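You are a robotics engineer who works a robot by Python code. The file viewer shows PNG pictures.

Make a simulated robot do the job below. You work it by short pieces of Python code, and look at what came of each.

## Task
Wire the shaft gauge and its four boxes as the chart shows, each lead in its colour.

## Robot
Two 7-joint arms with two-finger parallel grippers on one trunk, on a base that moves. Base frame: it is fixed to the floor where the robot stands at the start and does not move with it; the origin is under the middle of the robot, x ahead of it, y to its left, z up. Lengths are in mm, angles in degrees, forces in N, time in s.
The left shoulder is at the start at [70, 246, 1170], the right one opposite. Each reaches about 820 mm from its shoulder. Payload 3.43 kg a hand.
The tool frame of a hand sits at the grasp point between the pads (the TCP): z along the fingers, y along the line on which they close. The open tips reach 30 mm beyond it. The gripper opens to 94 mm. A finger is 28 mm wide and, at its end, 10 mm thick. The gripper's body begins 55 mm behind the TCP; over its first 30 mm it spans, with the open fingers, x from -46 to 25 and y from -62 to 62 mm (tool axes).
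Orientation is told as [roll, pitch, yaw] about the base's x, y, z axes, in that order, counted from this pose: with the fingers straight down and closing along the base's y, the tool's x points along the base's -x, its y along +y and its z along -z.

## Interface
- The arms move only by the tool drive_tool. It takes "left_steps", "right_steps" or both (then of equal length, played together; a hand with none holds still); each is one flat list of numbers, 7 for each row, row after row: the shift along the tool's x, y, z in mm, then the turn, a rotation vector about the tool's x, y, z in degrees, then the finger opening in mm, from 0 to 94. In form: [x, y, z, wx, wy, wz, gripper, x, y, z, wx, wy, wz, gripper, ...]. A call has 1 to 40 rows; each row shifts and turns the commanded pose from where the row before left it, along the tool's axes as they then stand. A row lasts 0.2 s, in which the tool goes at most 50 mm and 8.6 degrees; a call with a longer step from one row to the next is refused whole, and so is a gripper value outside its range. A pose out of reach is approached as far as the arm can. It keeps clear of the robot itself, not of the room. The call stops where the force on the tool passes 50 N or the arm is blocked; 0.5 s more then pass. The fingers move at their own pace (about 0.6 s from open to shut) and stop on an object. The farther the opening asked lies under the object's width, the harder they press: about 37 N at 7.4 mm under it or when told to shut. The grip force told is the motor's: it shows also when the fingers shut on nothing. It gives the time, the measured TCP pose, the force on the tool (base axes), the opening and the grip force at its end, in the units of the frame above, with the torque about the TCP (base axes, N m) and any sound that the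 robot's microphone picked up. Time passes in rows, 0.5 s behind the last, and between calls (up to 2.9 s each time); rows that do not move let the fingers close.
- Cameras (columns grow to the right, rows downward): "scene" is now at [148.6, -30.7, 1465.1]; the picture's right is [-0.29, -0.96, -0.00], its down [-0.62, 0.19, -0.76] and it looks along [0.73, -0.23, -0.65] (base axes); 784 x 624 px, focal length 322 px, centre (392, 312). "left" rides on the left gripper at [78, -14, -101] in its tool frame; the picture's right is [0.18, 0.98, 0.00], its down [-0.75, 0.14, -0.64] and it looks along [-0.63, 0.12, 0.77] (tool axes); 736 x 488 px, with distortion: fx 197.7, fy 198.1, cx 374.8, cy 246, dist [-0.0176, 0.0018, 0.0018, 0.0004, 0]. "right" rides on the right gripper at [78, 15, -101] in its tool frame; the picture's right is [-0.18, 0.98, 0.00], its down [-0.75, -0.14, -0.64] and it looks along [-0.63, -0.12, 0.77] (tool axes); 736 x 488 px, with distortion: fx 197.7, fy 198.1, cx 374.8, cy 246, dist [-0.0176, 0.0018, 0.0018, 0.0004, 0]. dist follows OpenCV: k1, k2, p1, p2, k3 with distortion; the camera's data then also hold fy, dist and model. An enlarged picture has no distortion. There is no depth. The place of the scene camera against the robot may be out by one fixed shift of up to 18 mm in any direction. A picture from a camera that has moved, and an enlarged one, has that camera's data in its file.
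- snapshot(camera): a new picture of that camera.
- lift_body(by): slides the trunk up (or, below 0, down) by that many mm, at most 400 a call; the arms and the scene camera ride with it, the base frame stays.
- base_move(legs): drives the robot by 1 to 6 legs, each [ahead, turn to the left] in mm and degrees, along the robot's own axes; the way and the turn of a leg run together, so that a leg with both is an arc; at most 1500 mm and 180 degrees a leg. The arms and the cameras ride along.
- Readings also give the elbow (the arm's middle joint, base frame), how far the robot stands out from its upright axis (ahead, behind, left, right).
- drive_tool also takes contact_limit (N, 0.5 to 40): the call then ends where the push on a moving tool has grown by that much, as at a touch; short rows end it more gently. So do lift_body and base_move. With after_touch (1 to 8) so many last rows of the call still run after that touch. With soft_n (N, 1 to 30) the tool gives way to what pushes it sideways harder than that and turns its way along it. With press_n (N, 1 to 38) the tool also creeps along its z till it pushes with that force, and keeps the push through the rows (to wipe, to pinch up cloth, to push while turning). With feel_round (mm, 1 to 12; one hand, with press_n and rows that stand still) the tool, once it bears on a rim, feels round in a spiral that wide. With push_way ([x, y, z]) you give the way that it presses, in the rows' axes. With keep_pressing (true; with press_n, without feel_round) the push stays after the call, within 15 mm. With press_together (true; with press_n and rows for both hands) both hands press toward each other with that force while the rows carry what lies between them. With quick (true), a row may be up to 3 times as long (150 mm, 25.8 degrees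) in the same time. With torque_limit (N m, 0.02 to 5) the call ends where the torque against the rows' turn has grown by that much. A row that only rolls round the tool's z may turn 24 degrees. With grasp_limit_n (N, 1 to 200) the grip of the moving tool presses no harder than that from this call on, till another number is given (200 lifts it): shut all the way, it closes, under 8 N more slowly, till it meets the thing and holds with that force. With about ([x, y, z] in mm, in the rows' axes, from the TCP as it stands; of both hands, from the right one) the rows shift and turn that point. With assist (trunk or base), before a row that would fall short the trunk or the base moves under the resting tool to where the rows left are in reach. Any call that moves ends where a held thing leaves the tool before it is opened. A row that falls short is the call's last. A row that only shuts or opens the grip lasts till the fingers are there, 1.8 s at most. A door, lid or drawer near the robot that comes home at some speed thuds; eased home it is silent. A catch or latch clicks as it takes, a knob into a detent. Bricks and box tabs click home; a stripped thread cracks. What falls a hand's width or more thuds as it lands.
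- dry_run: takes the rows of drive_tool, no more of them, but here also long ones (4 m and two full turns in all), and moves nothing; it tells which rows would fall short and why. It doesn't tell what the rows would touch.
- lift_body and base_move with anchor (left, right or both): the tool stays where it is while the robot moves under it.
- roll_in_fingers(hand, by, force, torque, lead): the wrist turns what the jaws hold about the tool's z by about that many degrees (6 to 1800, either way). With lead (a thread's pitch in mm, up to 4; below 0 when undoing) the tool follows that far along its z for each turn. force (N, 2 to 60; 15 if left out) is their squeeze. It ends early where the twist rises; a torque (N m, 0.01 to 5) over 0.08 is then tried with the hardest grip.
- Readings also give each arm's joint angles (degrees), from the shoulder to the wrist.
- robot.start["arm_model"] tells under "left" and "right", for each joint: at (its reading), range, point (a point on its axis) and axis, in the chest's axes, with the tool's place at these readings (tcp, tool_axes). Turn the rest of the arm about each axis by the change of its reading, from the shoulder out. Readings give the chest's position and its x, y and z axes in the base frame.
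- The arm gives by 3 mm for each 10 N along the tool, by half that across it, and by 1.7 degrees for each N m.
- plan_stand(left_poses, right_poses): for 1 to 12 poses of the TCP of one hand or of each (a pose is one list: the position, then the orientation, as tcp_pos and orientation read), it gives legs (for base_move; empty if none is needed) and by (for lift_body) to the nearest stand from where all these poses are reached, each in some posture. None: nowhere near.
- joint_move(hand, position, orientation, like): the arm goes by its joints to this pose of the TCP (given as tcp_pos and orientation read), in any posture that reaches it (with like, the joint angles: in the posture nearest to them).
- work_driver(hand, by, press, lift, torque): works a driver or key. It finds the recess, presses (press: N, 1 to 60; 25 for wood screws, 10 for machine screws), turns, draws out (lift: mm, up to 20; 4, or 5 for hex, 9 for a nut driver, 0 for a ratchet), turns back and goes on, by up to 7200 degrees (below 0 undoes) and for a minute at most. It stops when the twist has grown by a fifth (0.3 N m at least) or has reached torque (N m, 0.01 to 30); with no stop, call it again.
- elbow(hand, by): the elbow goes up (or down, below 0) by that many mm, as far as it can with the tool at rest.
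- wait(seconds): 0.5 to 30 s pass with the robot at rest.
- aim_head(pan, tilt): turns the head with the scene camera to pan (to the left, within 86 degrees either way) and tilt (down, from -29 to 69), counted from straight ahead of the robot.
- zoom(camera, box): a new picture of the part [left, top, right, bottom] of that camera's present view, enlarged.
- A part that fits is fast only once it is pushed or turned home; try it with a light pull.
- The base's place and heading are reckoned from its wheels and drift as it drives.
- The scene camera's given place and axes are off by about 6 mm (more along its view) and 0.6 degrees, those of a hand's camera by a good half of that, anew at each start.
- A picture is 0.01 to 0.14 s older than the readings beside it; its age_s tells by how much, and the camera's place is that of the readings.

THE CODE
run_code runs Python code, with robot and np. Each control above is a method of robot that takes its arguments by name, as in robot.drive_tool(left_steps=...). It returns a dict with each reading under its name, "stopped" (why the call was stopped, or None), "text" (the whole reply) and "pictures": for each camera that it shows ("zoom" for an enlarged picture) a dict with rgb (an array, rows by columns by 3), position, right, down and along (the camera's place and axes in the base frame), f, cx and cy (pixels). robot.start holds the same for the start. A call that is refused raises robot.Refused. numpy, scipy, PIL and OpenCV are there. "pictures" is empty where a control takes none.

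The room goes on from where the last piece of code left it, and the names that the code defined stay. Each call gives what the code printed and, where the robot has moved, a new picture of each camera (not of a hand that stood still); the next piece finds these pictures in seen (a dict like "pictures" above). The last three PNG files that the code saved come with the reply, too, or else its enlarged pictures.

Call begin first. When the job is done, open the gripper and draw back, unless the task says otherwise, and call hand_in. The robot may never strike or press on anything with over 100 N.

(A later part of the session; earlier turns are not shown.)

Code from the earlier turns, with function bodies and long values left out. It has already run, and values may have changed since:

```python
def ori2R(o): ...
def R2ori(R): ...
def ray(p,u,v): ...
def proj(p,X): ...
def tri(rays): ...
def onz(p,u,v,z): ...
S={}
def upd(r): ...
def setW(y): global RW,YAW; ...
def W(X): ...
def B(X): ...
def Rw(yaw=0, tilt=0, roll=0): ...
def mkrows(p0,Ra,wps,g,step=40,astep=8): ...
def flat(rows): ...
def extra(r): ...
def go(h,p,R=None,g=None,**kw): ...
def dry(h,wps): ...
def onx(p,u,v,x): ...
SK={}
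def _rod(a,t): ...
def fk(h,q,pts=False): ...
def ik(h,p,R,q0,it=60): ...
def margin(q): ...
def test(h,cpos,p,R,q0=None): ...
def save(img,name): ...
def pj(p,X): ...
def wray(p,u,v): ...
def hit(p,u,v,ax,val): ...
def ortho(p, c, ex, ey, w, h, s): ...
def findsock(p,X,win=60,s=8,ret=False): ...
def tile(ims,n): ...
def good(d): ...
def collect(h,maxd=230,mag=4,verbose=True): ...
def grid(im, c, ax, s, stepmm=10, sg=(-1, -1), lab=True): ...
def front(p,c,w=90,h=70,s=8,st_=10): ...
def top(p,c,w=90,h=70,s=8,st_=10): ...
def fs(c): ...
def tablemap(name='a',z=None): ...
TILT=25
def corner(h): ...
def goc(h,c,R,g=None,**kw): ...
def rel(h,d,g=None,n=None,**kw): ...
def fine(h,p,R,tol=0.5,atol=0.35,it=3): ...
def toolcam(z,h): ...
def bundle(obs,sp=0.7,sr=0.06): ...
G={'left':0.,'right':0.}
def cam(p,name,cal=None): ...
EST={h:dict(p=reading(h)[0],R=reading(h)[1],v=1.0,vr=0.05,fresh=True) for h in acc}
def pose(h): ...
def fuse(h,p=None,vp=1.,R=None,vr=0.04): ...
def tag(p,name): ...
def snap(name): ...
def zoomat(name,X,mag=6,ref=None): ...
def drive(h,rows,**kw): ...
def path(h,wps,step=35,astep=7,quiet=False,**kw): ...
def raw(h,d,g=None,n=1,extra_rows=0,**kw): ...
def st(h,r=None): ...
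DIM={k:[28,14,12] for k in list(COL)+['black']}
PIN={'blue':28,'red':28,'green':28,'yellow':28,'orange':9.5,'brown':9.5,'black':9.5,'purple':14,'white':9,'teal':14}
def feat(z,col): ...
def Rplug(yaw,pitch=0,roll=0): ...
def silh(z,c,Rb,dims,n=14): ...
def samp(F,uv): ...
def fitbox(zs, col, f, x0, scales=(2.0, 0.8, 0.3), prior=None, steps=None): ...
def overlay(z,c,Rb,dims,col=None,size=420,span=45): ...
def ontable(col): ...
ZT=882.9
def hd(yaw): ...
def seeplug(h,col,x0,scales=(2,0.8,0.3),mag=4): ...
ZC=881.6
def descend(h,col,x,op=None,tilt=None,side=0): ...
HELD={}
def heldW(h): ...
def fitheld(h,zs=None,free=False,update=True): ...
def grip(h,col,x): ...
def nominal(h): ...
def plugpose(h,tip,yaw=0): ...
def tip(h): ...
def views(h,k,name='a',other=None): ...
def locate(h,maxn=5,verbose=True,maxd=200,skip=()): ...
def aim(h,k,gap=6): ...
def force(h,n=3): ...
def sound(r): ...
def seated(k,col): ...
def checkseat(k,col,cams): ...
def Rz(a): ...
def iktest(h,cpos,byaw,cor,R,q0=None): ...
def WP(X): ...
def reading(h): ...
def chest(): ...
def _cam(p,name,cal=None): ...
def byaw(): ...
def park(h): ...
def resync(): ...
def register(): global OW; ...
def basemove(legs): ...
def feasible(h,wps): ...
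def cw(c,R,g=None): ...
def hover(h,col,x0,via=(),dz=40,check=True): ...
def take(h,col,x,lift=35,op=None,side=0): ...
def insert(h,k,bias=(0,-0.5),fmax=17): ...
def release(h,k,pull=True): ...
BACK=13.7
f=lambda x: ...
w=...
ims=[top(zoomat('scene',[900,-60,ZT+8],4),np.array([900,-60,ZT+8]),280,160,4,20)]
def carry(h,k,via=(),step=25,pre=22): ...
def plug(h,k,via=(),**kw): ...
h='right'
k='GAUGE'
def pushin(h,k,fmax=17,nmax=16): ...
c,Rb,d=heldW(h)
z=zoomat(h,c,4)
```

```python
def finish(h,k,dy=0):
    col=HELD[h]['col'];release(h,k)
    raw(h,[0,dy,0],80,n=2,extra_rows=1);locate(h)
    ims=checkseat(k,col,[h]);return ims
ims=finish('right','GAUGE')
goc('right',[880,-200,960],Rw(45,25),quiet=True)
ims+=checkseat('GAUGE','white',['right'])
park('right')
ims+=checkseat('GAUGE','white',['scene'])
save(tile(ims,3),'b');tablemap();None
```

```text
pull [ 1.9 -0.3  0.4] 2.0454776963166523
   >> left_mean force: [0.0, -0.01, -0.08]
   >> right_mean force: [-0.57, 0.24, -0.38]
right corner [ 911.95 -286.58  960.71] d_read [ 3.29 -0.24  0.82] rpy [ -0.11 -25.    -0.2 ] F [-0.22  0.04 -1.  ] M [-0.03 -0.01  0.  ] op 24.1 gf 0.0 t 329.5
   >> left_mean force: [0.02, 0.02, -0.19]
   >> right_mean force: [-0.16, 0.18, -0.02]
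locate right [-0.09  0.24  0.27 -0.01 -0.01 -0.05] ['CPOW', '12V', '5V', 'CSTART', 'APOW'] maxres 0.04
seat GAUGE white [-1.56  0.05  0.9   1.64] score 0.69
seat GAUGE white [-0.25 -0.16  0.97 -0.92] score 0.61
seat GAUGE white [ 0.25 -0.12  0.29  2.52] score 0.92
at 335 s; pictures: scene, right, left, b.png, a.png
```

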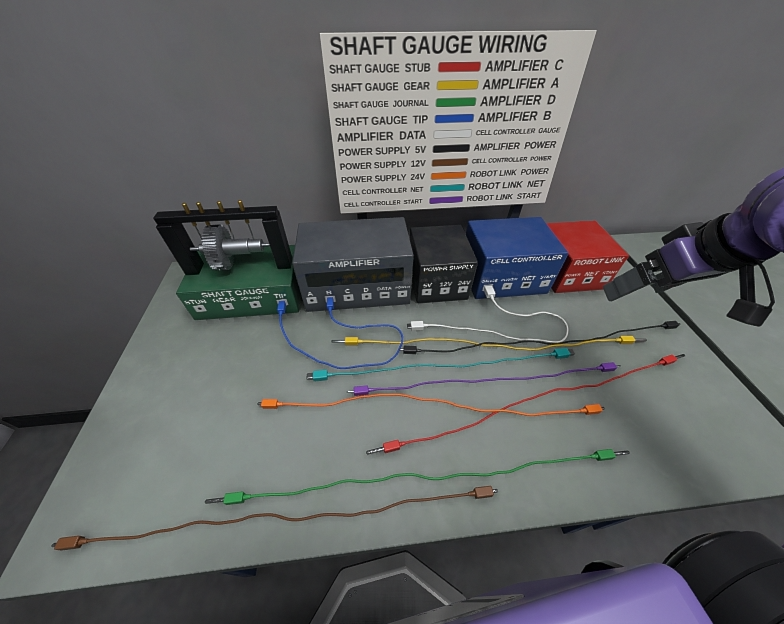

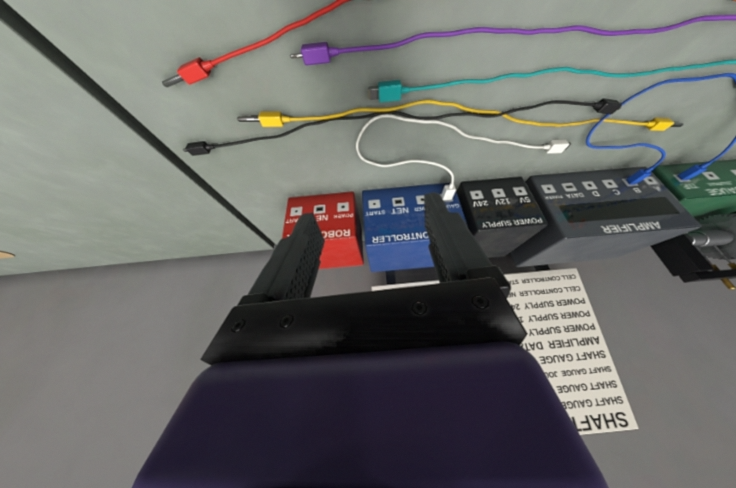

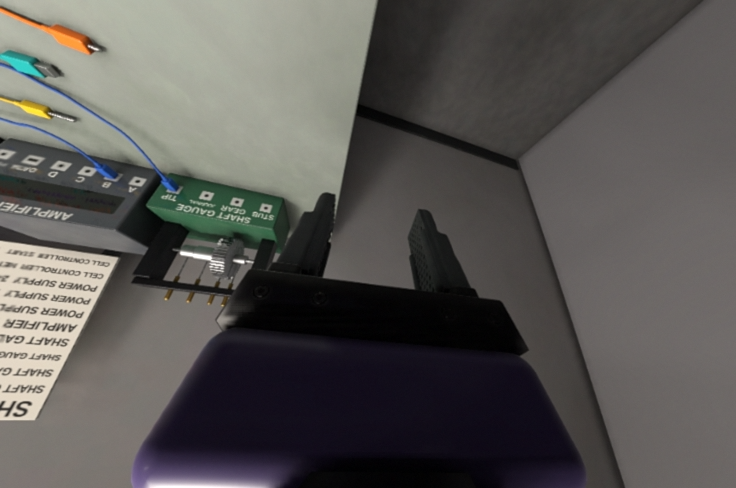

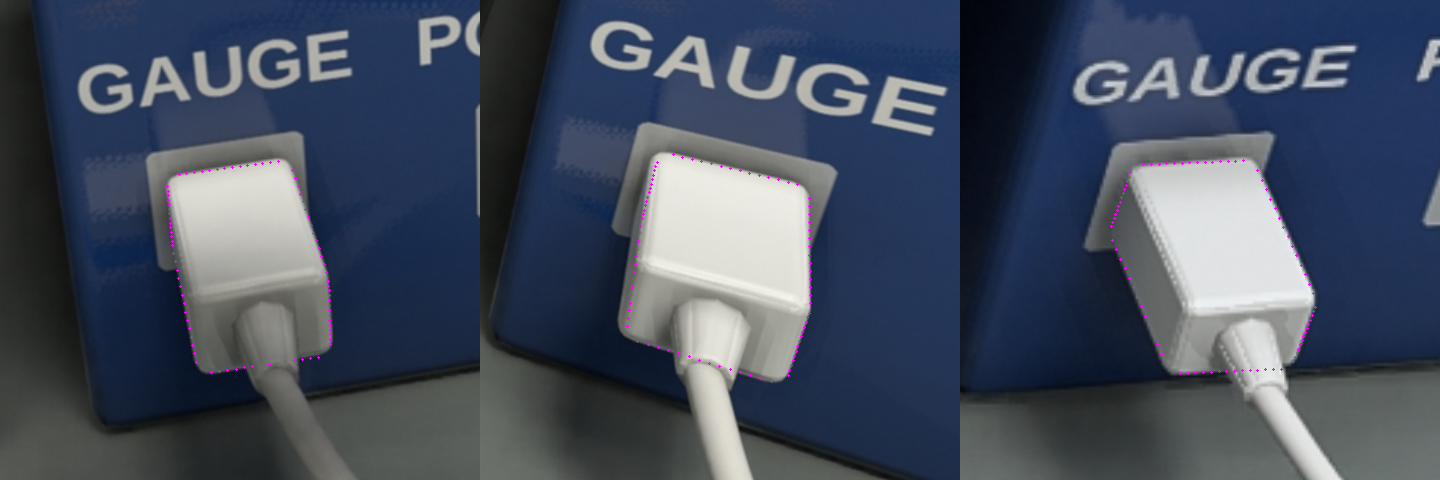

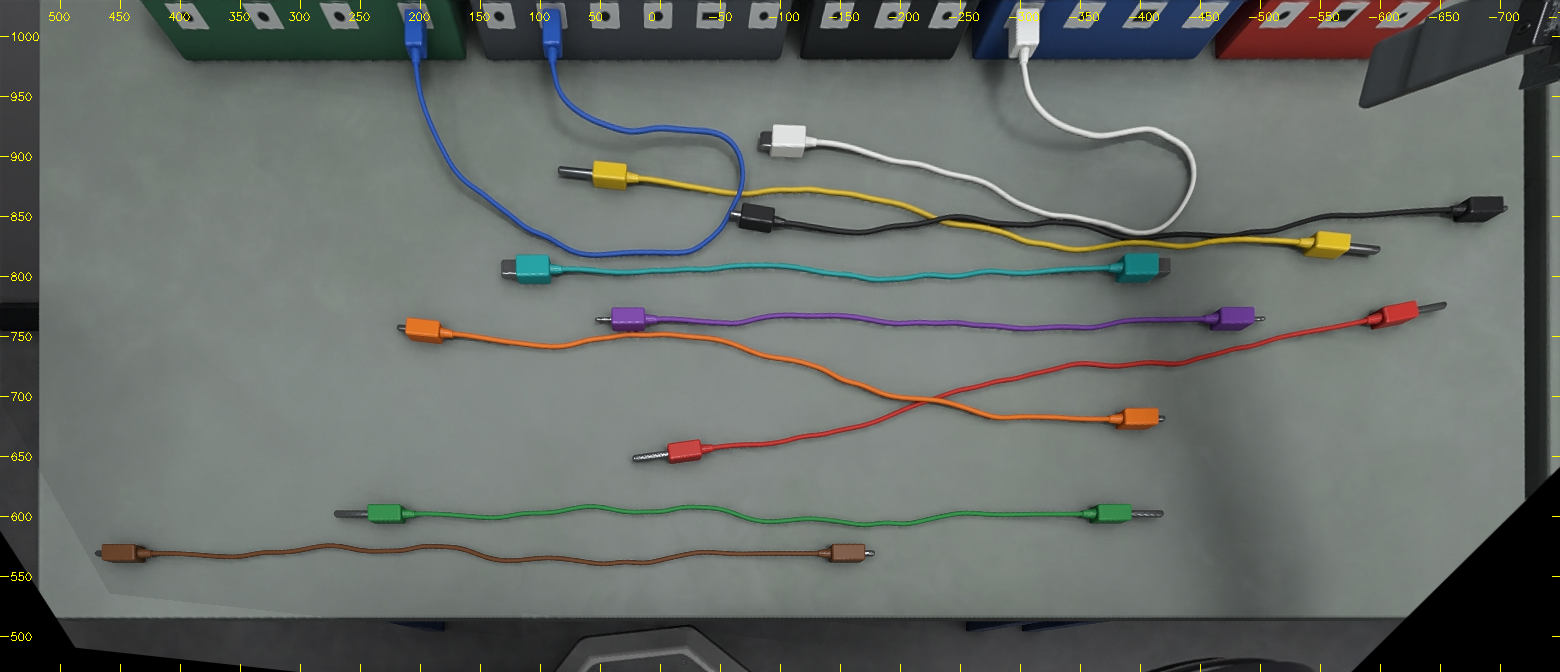

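```python
def settle(h): 
    p,R=pose(h);return drive(h,[[0,0,0,0,0,0,G[h]]])
_drive=drive
import io,contextlib
def drive(h,rows,**kw):
    b=io.StringIO()
    with contextlib.redirect_stdout(b): r=_drive(h,rows,**kw)
    for l in b.getvalue().split('\n'):
        if l and 'mean force' not in l: print(l[:150])
    return r
def descend(h,col,x,op=None,tilt=None,side=0):
    R=Rw(x[2],TILT if tilt is None else tilt);op=DIM[col][1]+10 if op is None else op
    c=np.array([x[0],x[1],0])-BACK*hd(x[2])+side*hd(x[2]+90)
    goc(h,c+[0,0,ZC+22],R,op,quiet=True);settle(h);snap(h)
    for dz in(10,4,0.9):
        r=goc(h,c+[0,0,ZC+dz],R,contact_limit=3,step=3,quiet=True)
        if r['stopped']: print('early contact');st(h);return False
        settle(h);snap(h)
    locate(h,maxd=330)
    dz=corner(h)[2]-ZC
    if dz>1.7:
        raw(h,[0,0,-(dz-0.9)],contact_limit=3);settle(h);locate(h,maxd=330)
    st(h);return True
def hover(h,col,x0,via=(),dz=40,check=True):
    x0=np.array(x0,float);x,zs=seeplug('scene',col,x0) if check else (x0,None)
    R=Rw(x[2],TILT);c=np.array([x[0],x[1],ZT+dz])-(BACK+8)*hd(x[2])
    if c[0]>915: c[0]=915+(c[0]-915)*0.3
    wps=list(via)+[cw(c+[0,0,45],R,DIM[col][1]+12),cw(c,R)]
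    t=feasible(h,wps)
    if not t.startswith('every'): print(t);return None,None
    path(h,wps[:-1],quiet=True);settle(h);snap(h);path(h,wps[-1:]);settle(h);print('q',S[h+'_joint angles'])
    locate(h,maxd=330)
    x2,z=seeplug(h,col,x,scales=(1.5,0.6,0.3))
    ims=[overlay(z,*ontable(col)(x2),col)]
    if zs is not None: ims.append(overlay(zs,*ontable(col)(x),col))
    return x2,ims
def aim(h,k,gap=4):
    p,R=plugpose(h,SK[k]-[gap+6,0,0]);go(h,p,R,quiet=True,step=15);settle(h)
    for i in range(4):
        locate(h,verbose=False);e=tip(h)-SK[k];print('tip-sock',e)
        if i>0 and np.abs(e[1:]).max()<0.5: break
        p,R=plugpose(h,SK[k]-[gap+(2 if i==0 else 0),0,0]);go(h,p,R if i==0 else pose(h)[1],quiet=True);settle(h);EST[h]['fresh']=False
def insert(h,k,bias=(0,0),fmax=17):
    col=HELD[h]['col'];L=PIN[col];dep=lambda:(tip(h)-SK[k])[0]
    e=SK[k]-tip(h);d=-1-dep()
    raw(h,[d,e[1]+bias[0],e[2]+bias[1]],n=max(1,int(d/2)),contact_limit=5)
    EST[h]['v']=1e-4;EST[h]['fresh']=False
    return pushin(h,k,fmax)
def pushin(h,k,fmax=17,nmax=22):
    col=HELD[h]['col'];L=PIN[col];snapd=False;F=force(h);E=EST[h]
    dep=lambda:(tip(h)-SK[k])[0]
    for i in range(nmax):
        lat=np.where(np.abs(F[1:])>1.1,F[1:],0)
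        stp=4.5 if 4<dep()<L-6 and L>20 else 1.5
        p0,R=pose(h);d=np.array([stp,*np.clip(0.25*lat,-0.8,0.8)])
        r=raw(h,d,n=int(np.ceil(stp/1.5)));snapd|='heard' in r['text'];r2=robot.wait(seconds=0.5);upd(r2);F=W(r2[h+'_mean force'])
        EST[h].update(p=p0+d,R=R,fresh=False)
        if 'heard' in r2['text']: snapd=True;print('   >>',[l for l in r2['text'].split('\n') if 'heard' in l])
        print('  ',(tip(h)-SK[k]).round(1),F.round(1),W(S[h+'_moment']))
        if F[0]<-fmax or r['stopped'] or dep()>L+12: break
        if not snapd and F[0]<-12 and dep()+F[0]*0.38<2: print('blocked at the mouth');break
    print('snap',snapd,'unloaded depth %.1f of %.1f'%(dep()+F[0]*0.38,L))
    return 'home' if snapd else 'nosnap'
x,ims=hover('right','white',[913,-107,90],via=[cw([850,-250,1030],Rw(45,25))])
i2=take('right','white',x,lift=35)
save(tile(ims+(i2 or []),5),'b')
```

```text
plug scene white [ 913.4  -106.63   87.66] score 0.55
right corner [ 911.94 -128.64  922.85] d_read [-1.5  -0.87 -0.12] rpy [ -0.   -25.    87.66] F [-0.19  0.26 -0.1 ] M [0.01 0.   0.  ] op 29.1 gf 0.1 t 339.5
q [107.9, 45.7, 56.7, 84.4, -34.1, -66.9, -40.5]
locate right [-1.08 -1.32  0.21 -0.13  0.03 -0.  ] ['24V', '12V', '5V'] maxres 0.04
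plug right white [ 912.87 -107.45   87.84] score 0.52
locate right [ 0.68 -0.54  0.39  0.12 -0.02 -0.04] ['12V', '5V'] maxres 0.02
locate right [-0.35  0.06 -0.63  0.08  0.03 -0.  ] ['12V', '5V'] maxres 0.04
right corner [ 912.82 -120.96  882.09] d_read [-1.56  0.37 -0.36] rpy [  0.13 -25.08  87.55] F [-0.1  -0.35  0.2 ] M [-0.01 -0.01 -0.02] op 27.1 gf 0.0 t 346.4
plug right white [ 913.12 -107.82   87.97] score 0.65
shift since hover [ 0.24 -0.37  0.13]
right corner [ 912.82 -120.96  882.09] d_read [-1.46  0.4  -0.56] rpy [  0.13 -25.08  87.55] F [ 0.57 -0.14  0.  ] M [-0.   -0.03  0.01] op 16.9 gf 36.7 t 347.4
right corner [ 903.97 -121.02  917.25] d_read [-1.07 -0.63  1.68] rpy [  0.13 -25.08  87.55] F [-1.04 -0.01  0.3 ] M [-0.01  0.01  0.  ] op 16.9 gf 36.9 t 348.6
held fit [ 0.7   0.18  0.06 -0.57  1.09  0.17] score 0.16 centre in tool [-3.31  0.29 28.03]
at 349 s; pictures: scene, right
```

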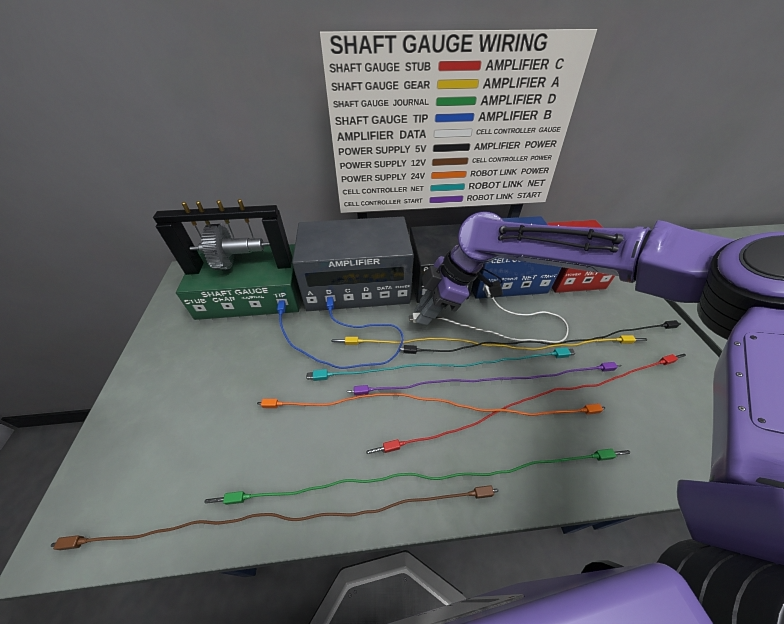

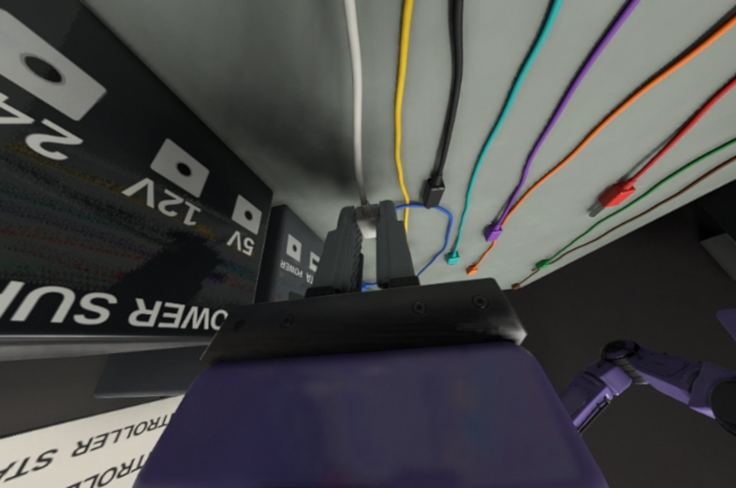

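```python
nominal('right')
res=plug('right','DATA',[cw([915,-60,935],Rw(40,25))])
```

```text
right corner [927.3  -40.61 919.35] d_read [ 0.06 -0.41 -0.21] rpy [ -0.05 -25.11  -0.07] F [-0.63  0.33 -0.2 ] M [ 0.01 -0.04  0.04] op 16.9 gf 37.0 t 352.8
tip-sock [-11.74  -0.08  -0.09]
tip-sock [-6.44 -0.48 -0.22]
held fit [ 0.65  0.63 -0.05 -2.44 -0.18 -1.62] score 0.29 centre in tool [-3.42  0.63 27.89]
   >> stopped in row 2 (right hand): the force on the tool changed by as much as was asked; the commanded pose now lies on the row's line, as far alon
   [0.8 0.  0. ] [-1.5  0.2  0.3] [-0.01  0.08  0.  ]
   [2.3 0.  0. ] [-2.5 -0.5 -1.9] [0.   0.13 0.04]
   [ 3.8  0.  -0.5] [-4.3 -1.1 -0.5] [-0.01  0.14 -0.01]
   [ 5.3 -0.3 -0.5] [-5.4 -0.6 -0.4] [-0.01  0.14 -0.03]
   [ 6.8 -0.3 -0.5] [-6.2 -0.  -0.1] [ 0.01  0.16 -0.01]
   [ 8.3 -0.3 -0.5] [-7.4 -0.4  0. ] [-0.    0.21  0.01]
   [ 9.8 -0.3 -0.5] [-9.4 -0.5  1. ] [-0.02  0.17 -0.03]
   [11.3 -0.3 -0.5] [-7.6 -0.2  0.5] [-0.03  0.18  0.01]
   >> heard: snap
   [12.8 -0.3 -0.5] [-8.4 -1.3  0.8] [-0.03  0.18 -0.01]
   [14.3 -0.6 -0.5] [-10.9  -1.7   1. ] [-0.05  0.2  -0.05]
   [15.8 -1.  -0.5] [-14.6  -0.5   0.1] [-0.01  0.29  0.02]
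   [17.3 -1.  -0.5] [-18.7  -0.3  -0.6] [0.02 0.41 0.02]
snap True unloaded depth 10.2 of 8.7
home
at 369 s; pictures: scene, right, left, b.png
```

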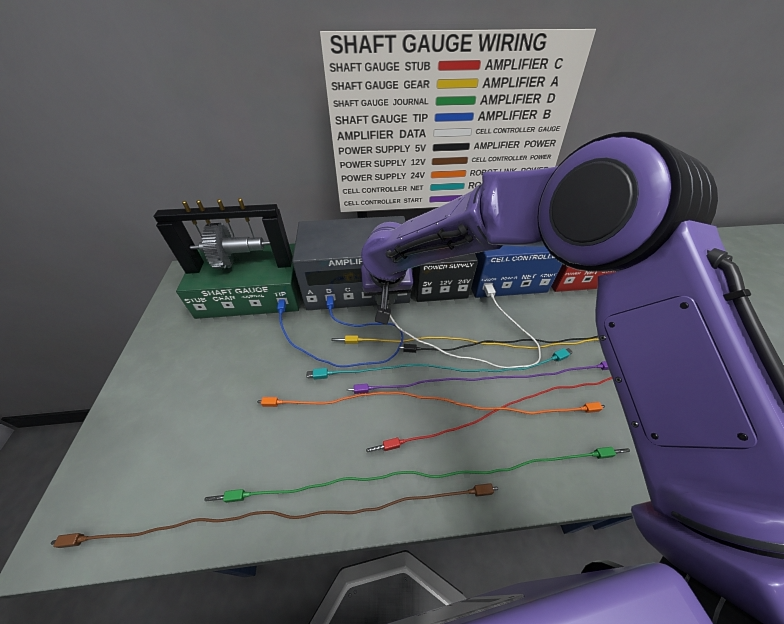

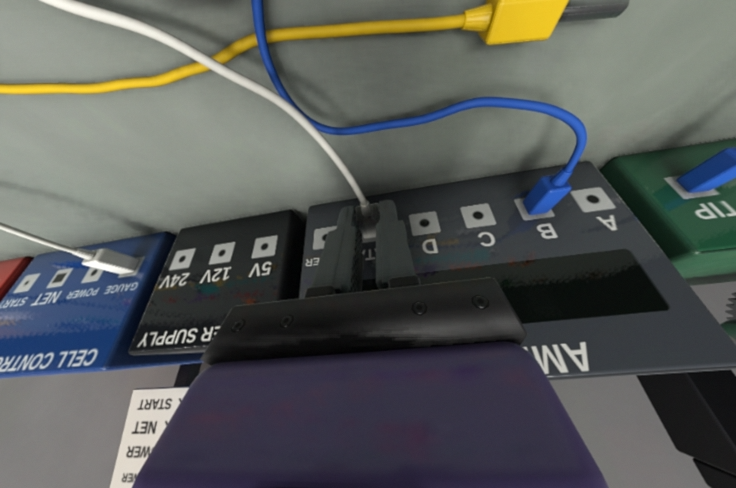

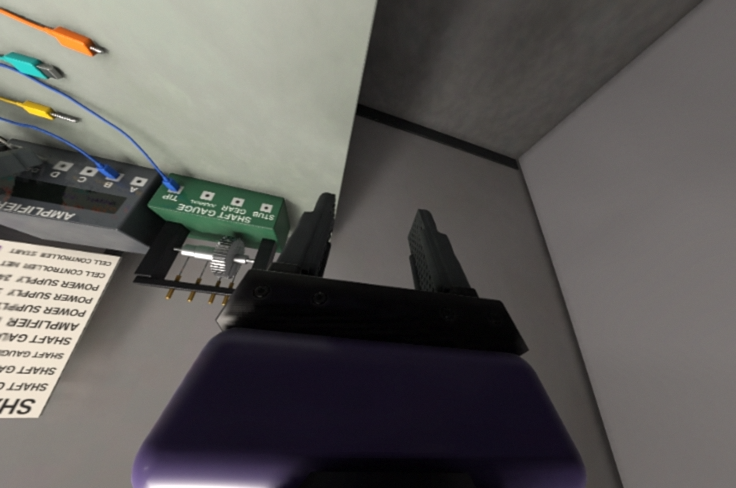

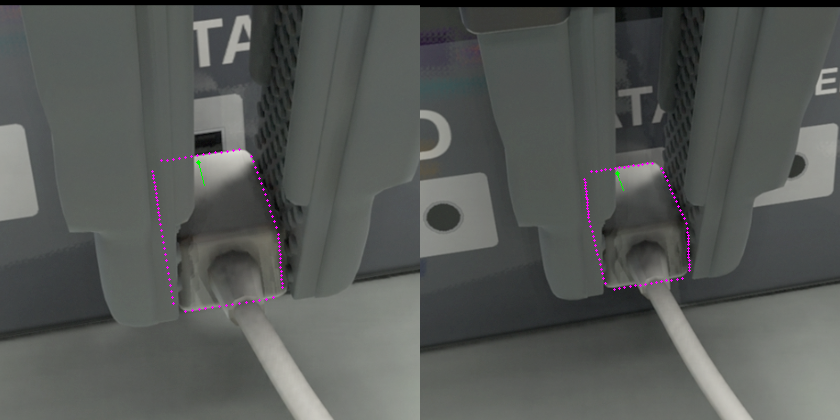

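```python
ims=finish('right','DATA')
park('right')
ims+=checkseat('DATA','white',['scene'])
save(tile(ims,3),'b');tablemap();None
```

```text
pull [ 1.82 -0.57  2.28] 6.674254058643783
right corner [913.3  -40.01 957.74] d_read [ 0.63 -0.13  0.29] rpy [  0.07 -24.98  -0.11] F [ 0.22 -0.04  1.1 ] M [0.01 0.   0.  ] op 24.0 gf 0.1 t 378.2
locate right [-0.33 -0.71 -0.07 -0.09  0.02 -0.07] ['APOW', '12V'] maxres 0.01
seat DATA white [-0.87  0.2   0.67  2.54] score 0.72
seat DATA white [ 0.92  0.36 -0.02  1.72] score 0.96
at 383 s; pictures: scene, right, left, b.png, a.png
```

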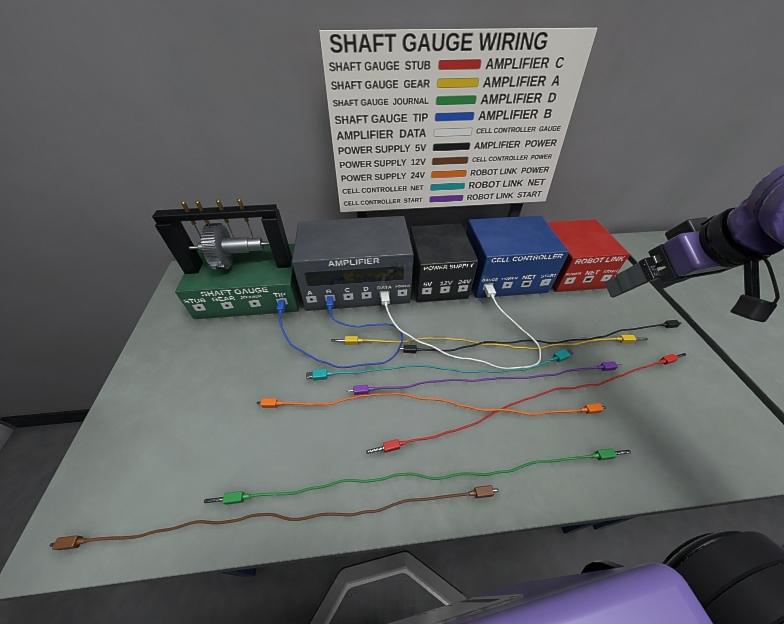

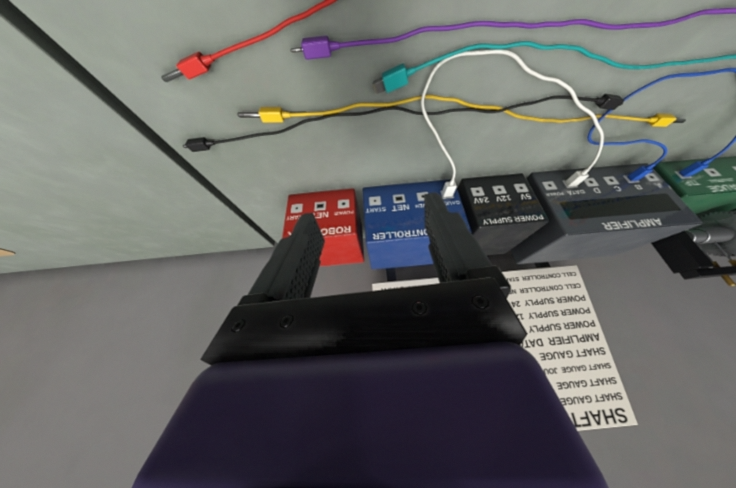

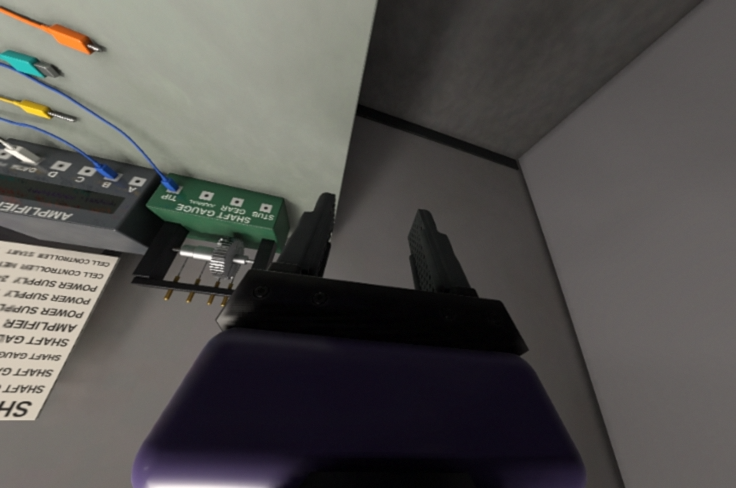

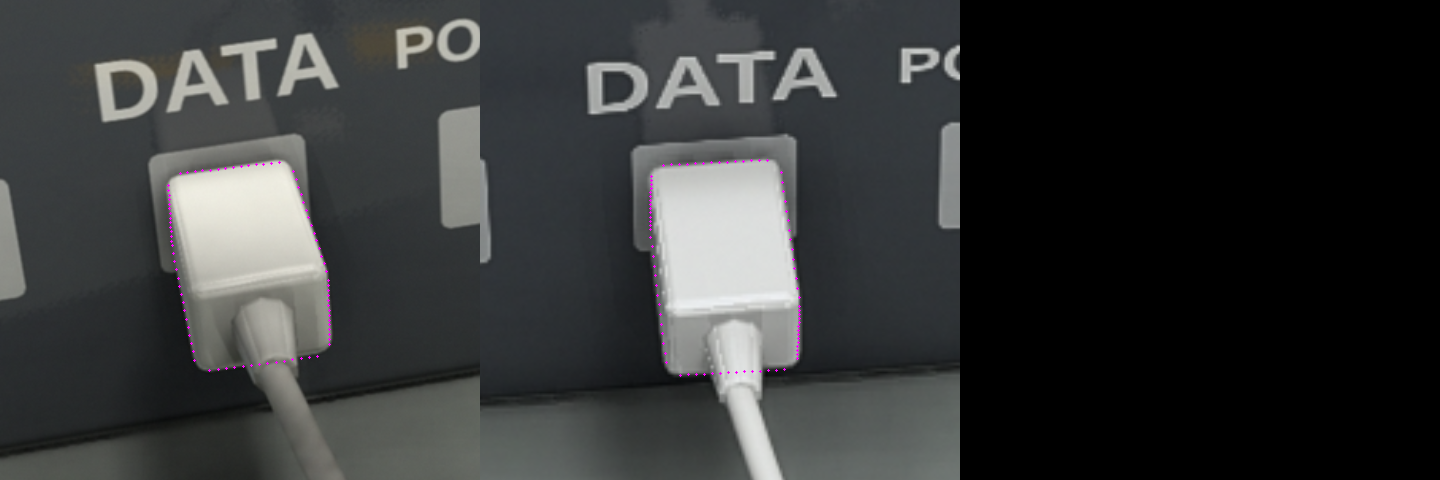

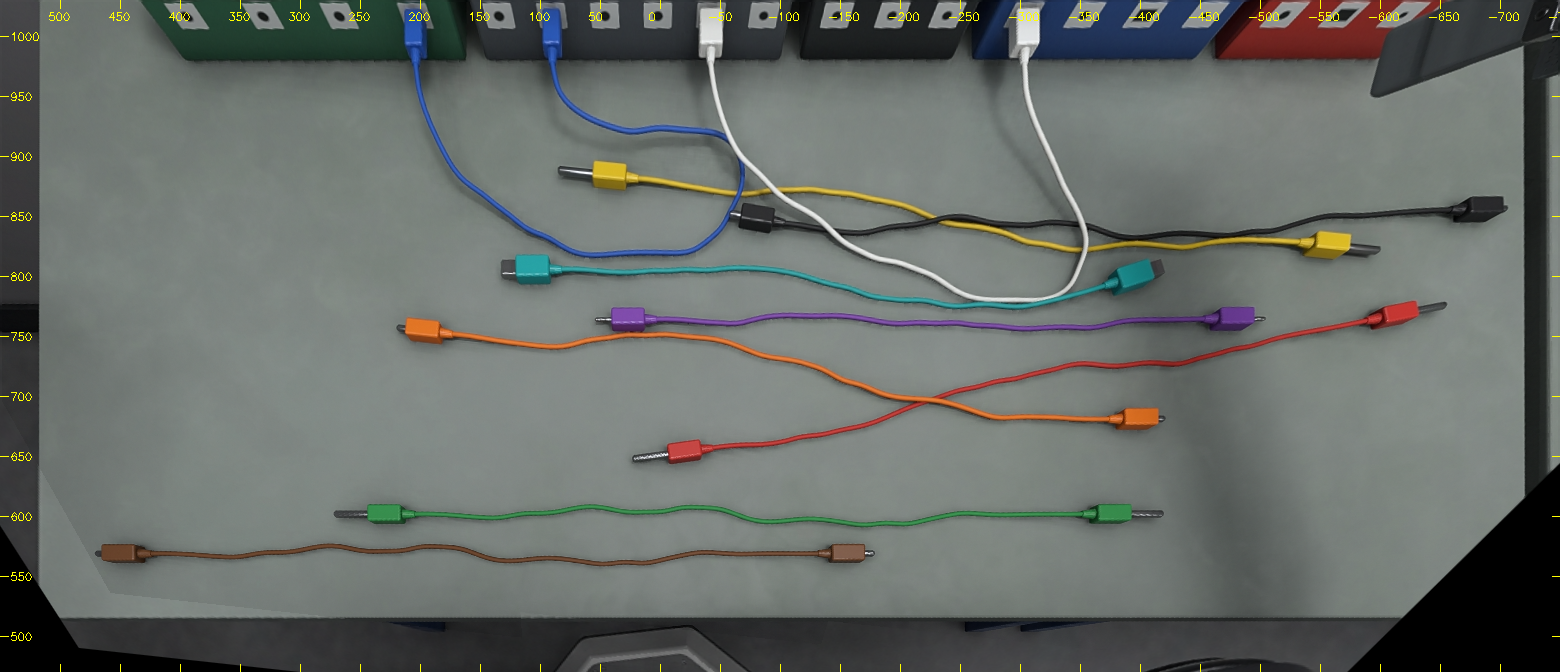

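```python
for c,yw in [([830,200,882],70),([830,220,882],80),([810,230,882],80),([840,240,882],60),([800,260,882],70)]:
    print(c,yw,[(h,round(e),round(margin(q))) for h in('left','right') for q,e in [iktest(h,chest()[0],byaw(),c,Rw(yw,25))]])
x,ims=hover('right','yellow',[885,42,86],via=[cw([820,-150,1040],Rw(50,25))])
i2=take('right','yellow',x,lift=35,op=21)
save(tile(ims+(i2 or []),3),'b')
```

```text
[830, 200, 882] 70 [('left', 0, 17), ('right', 0, 26)]
[830, 220, 882] 80 [('left', 0, 14), ('right', 0, 22)]
[810, 230, 882] 80 [('left', 0, 14), ('right', 0, 22)]
[840, 240, 882] 60 [('left', 0, 27), ('right', 0, 17)]
[800, 260, 882] 70 [('left', 0, 20), ('right', 0, 16)]
plug scene yellow [884.45  41.99  84.11] score 0.40
right corner [882.59  20.61 922.77] d_read [ 0.94  0.52 -0.34] rpy [ -0.   -25.    84.11] F [0.21 1.01 0.4 ] M [-0.01 -0.   -0.02] op 25.6 gf 0.1 t 387.9
q [104.7, 29.3, 62.6, 85.9, -45.1, -58.2, -18.3]
locate right [ 0.72 -0.96  0.06 -0.25 -0.03 -0.07] ['D'] maxres 0.02
plug right yellow [884.2   40.54  84.6 ] score 0.28
   >> stopped in row 1 (right hand): the force on the tool changed by as much as was asked; the commanded pose now lies on the row's line, as far alon
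early contact
right corner [882.96  26.78 880.96] d_read [-1.79  0.85 -0.13] rpy [ -0.  -25.   84.6] F [0.33 0.94 0.6 ] M [-0.04  0.02  0.02] op 20.3 gf 0.0 t 393.7
at 394 s; pictures: scene, right, b.png
```

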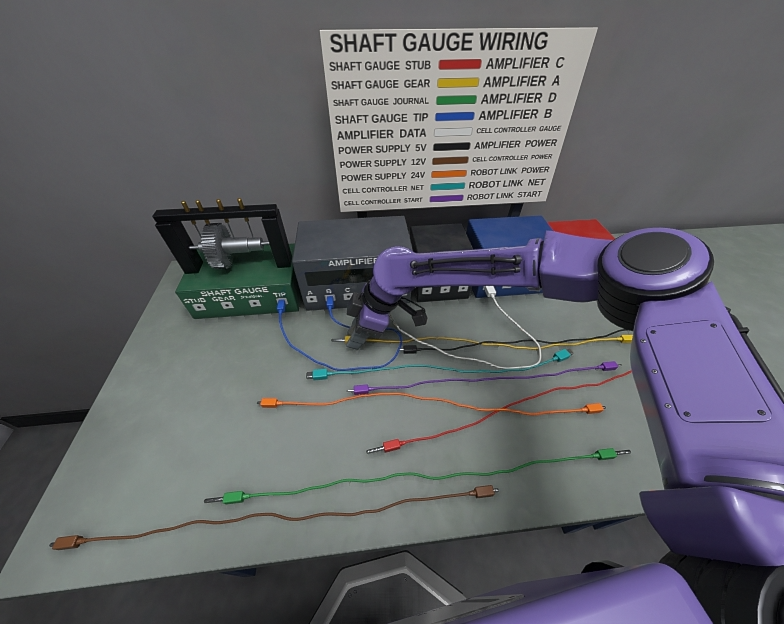

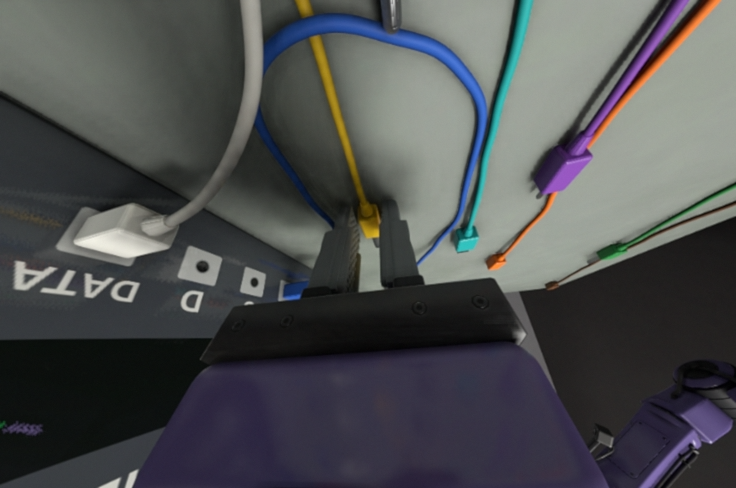

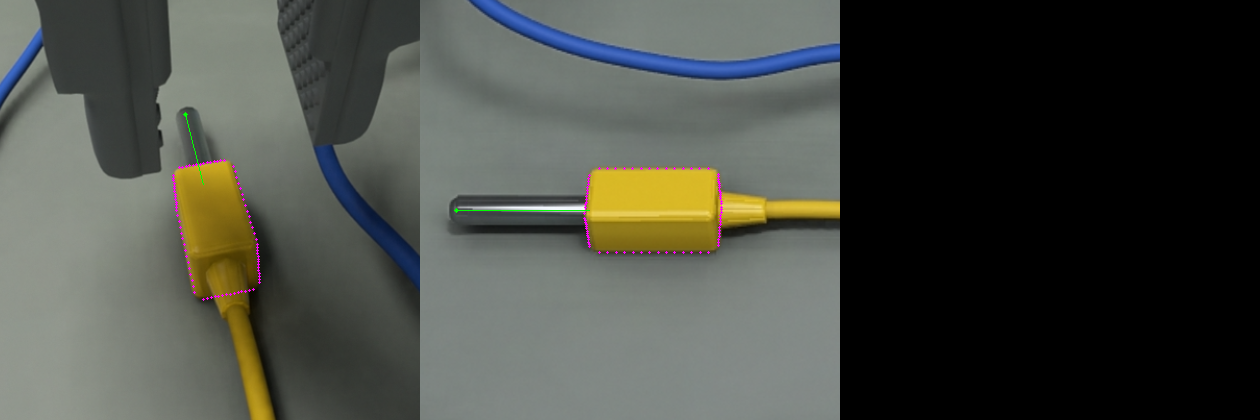

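```python
def descend(h,col,x,op=None,tilt=None,side=0):
    R=Rw(x[2],TILT if tilt is None else tilt);op=DIM[col][1]+10 if op is None else op
    c=np.array([x[0],x[1],0])-BACK*hd(x[2])+side*hd(x[2]+90)
    goc(h,c+[0,0,ZC+22],R,op,quiet=True);settle(h);snap(h)
    for dz in(10,4,1.0):
        r=goc(h,c+[0,0,ZC+dz],R,contact_limit=3,step=3,quiet=True)
        if r['stopped']:
            snap(h)
            if dz<2 and corner(h)[2]<ZC+2.2:
                print('touched bench',corner(h));EST[h]['p'][2]-=corner(h)[2]-ZC;EST[h]['v']=0.1;raw(h,[0,0,0.7]);settle(h);break
            print('early contact');st(h);return False
        settle(h);snap(h)
    locate(h,maxd=330)
    dz=corner(h)[2]-ZC
    if dz>1.8:
        raw(h,[0,0,-(dz-1.0)],contact_limit=3);settle(h);locate(h,maxd=330)
    st(h);return True
def take2(h,col,x,lift=35):
    x2,z2=seeplug(h,col,x,scales=(0.8,0.3));print('shift since hover',x2-x)
    x2=np.array(x2);x2[2]=x[2]
    ims=[overlay(z2,*ontable(col)(x2),col,span=35)]
    grip(h,col,x2)
    raw(h,[-0.25*lift*(corner(h)[0]>900),0,lift],n=max(2,int(lift/9)));st(h)
    ims+=fitheld(h,update=False);nominal(h)
    return ims
def take(h,col,x,lift=35,op=None,side=0):
    if x is None or not descend(h,col,x,op=op,side=side): return []
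    return take2(h,col,x,lift)
def putdown(h,c,yaw,via=()):
    col=HELD[h]['col'];R=Rw(yaw,TILT)
    wps=list(via)+[cw([c[0],c[1],ZC+20],R)];t=feasible(h,wps)
    if not t.startswith('every'): print(t);return False
    r=path(h,wps,step=8,contact_limit=5)
    if r['stopped']: return False
    goc(h,[c[0],c[1],ZC+1],R,step=3,contact_limit=3)
    raw(h,[0,0,0],DIM[col][1]+9,extra_rows=2);raw(h,[0,0,45],n=4);HELD.pop(h);return True
raw('right',[0,0,0.8]);settle('right')
ims=take2('right','yellow',x,lift=45)
putdown('right',[830,220],75,via=[cw([850,120,930],Rw(85,25)),cw([835,195,925],Rw(80,25))])
park('right');tablemap();None
```

```text
plug right yellow [885.21  40.72  80.07] score 0.21
shift since hover [ 1.    0.17 -4.53]
right corner [883.06  27.99 881.69] d_read [-1.82 -0.1  -0.76] rpy [ -0.08 -25.09  84.74] F [-0.02  0.41  0.1 ] M [ 0.03  0.02 -0.02] op 12.9 gf 36.5 t 395.3
right corner [882.91  27.82 927.04] d_read [-0.44 -0.48  0.99] rpy [ -0.08 -25.09  84.74] F [ 0.19 -0.26 -0.3 ] M [0.05 0.02 0.  ] op 12.9 gf 36.7 t 396.8
held fit [ 1.25  0.15 -0.01  0.27  0.26  0.21] score 0.20 centre in tool [-4.12  0.11 28.61]
right corner [830.77 221.08 901.43] d_read [ 0.45  0.61 -0.1 ] rpy [  0.06 -24.94  74.99] F [-0.17 -0.47 -0.4 ] M [-0.02 -0.02  0.  ] op 12.9 gf 37.5 t 405.9
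right corner [829.76 219.82 882.89] d_read [-0.35 -0.27  0.44] rpy [ -0. -25.  75.] F [-0.37 -1.16 -0.9 ] M [-0.03 -0.02 -0.01] op 12.9 gf 36.7 t 407.9
at 414 s; pictures: scene, right, a.png
```

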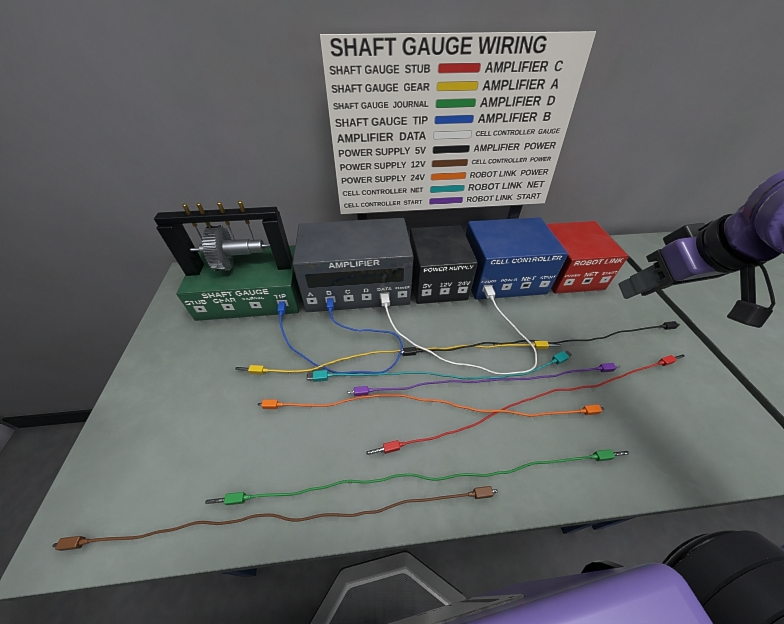

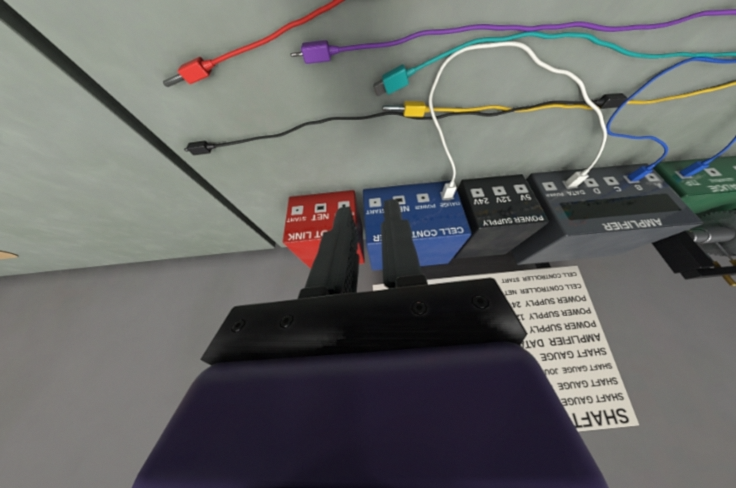

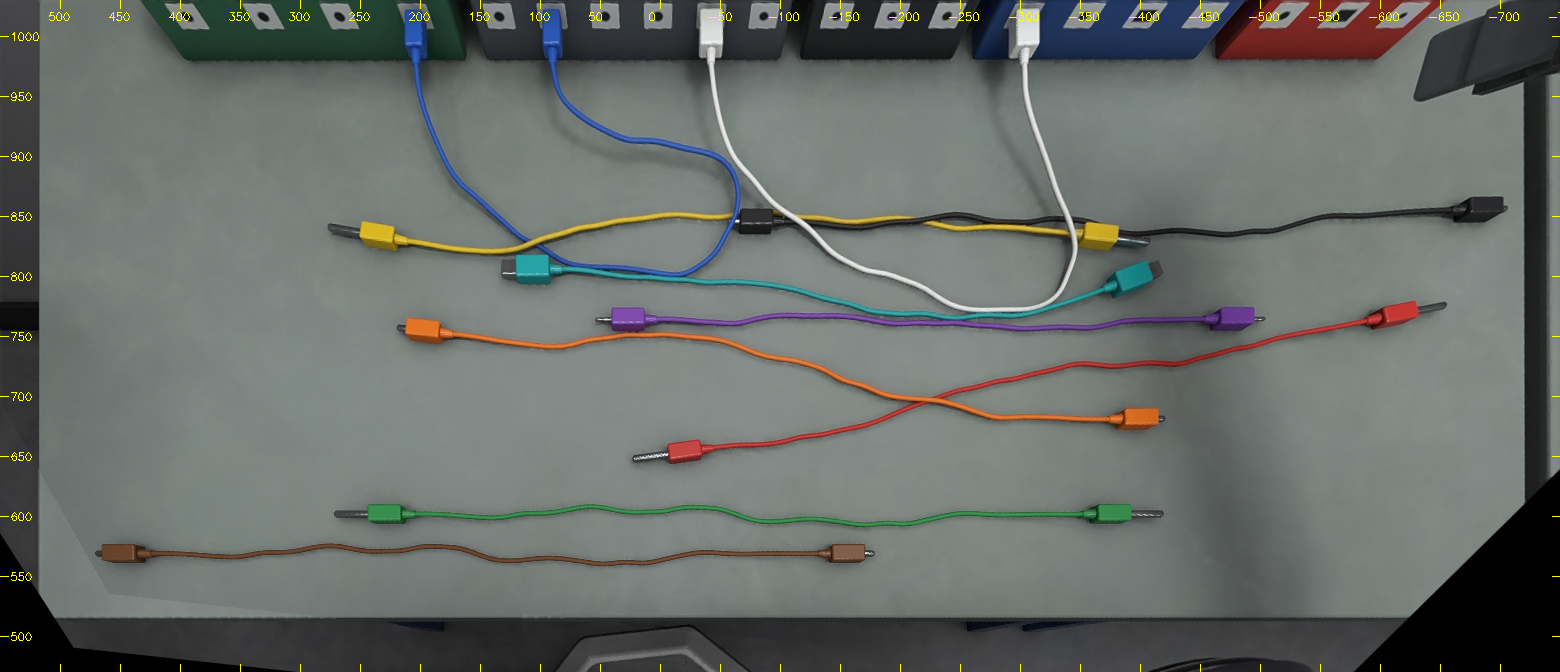

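```python
x,ims=hover('left','yellow',[835,235,79],via=[cw([800,330,1030],Rw(45,25))])
i2=take('left','yellow',x,lift=25)
save(tile(ims+i2,4),'b')
if i2:
    wps=[cw([885,290,905],Rw(82,25)),cw([895,450,905],Rw(85,25)),cw([880,600,905],Rw(88,25))];t=feasible('left',wps);print(t)
    if t.startswith('every'): path('left',wps,step=10,contact_limit=4)
    tablemap()
```

```text
plug scene yellow [833.95 234.18  80.08] score 0.40
left corner [830.35 213.37 923.16] d_read [0.34 1.5  0.68] rpy [  0.   -25.    80.08] F [-0.07 -0.13  0.5 ] M [0.   0.   0.05] op 25.8 gf 0.0 t 419.2
q [120.9, 11.5, 42.9, 90.1, -47.9, -86.8, 162.0]
locate left [ 0.3  -0.09  0.35  0.14 -0.03 -0.02] ['JOURNAL'] maxres 0.01
plug left yellow [833.41 232.94  80.14] score 0.24
no sockets
left corner [830.91 219.46 882.52] d_read [-0.5   1.47 -1.29] rpy [  0.06 -24.88  80.09] F [-0.62  0.64  1.  ] M [-0.04 -0.02 -0.03] op 24.1 gf 0.0 t 425.2
plug left yellow [833.92 232.85  77.96] score 0.21
shift since hover [ 0.52 -0.1  -2.17]
left corner [830.91 219.46 882.52] d_read [-0.41  1.18 -1.59] rpy [  0.06 -24.88  80.09] F [-0.52  0.99  0.3 ] M [-0.03 -0.01 -0.01] op 13.0 gf 37.0 t 426.2
left corner [830.86 219.44 907.6 ] d_read [-0.45 -0.19  0.63] rpy [  0.06 -24.88  80.09] F [-0.31  0.32  0.5 ] M [-0.01  0.01  0.04] op 13.0 gf 36.8 t 427.2
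held fit [ 0.63 -0.13 -0.01 -0.33 -0.24  0.01] score 0.16 centre in tool [-3.94 -0.13 28.62]
every row is in reach
left corner [879.04 600.34 904.06] d_read [-0.7   0.55 -0.02] rpy [ -0.2  -24.95  88.07] F [-0.16 -0.16 -0.4 ] M [-0.   -0.02 -0.01] op 13.0 gf 36.8 t 444.6
at 445 s; pictures: scene, left, b.png, a.png
```

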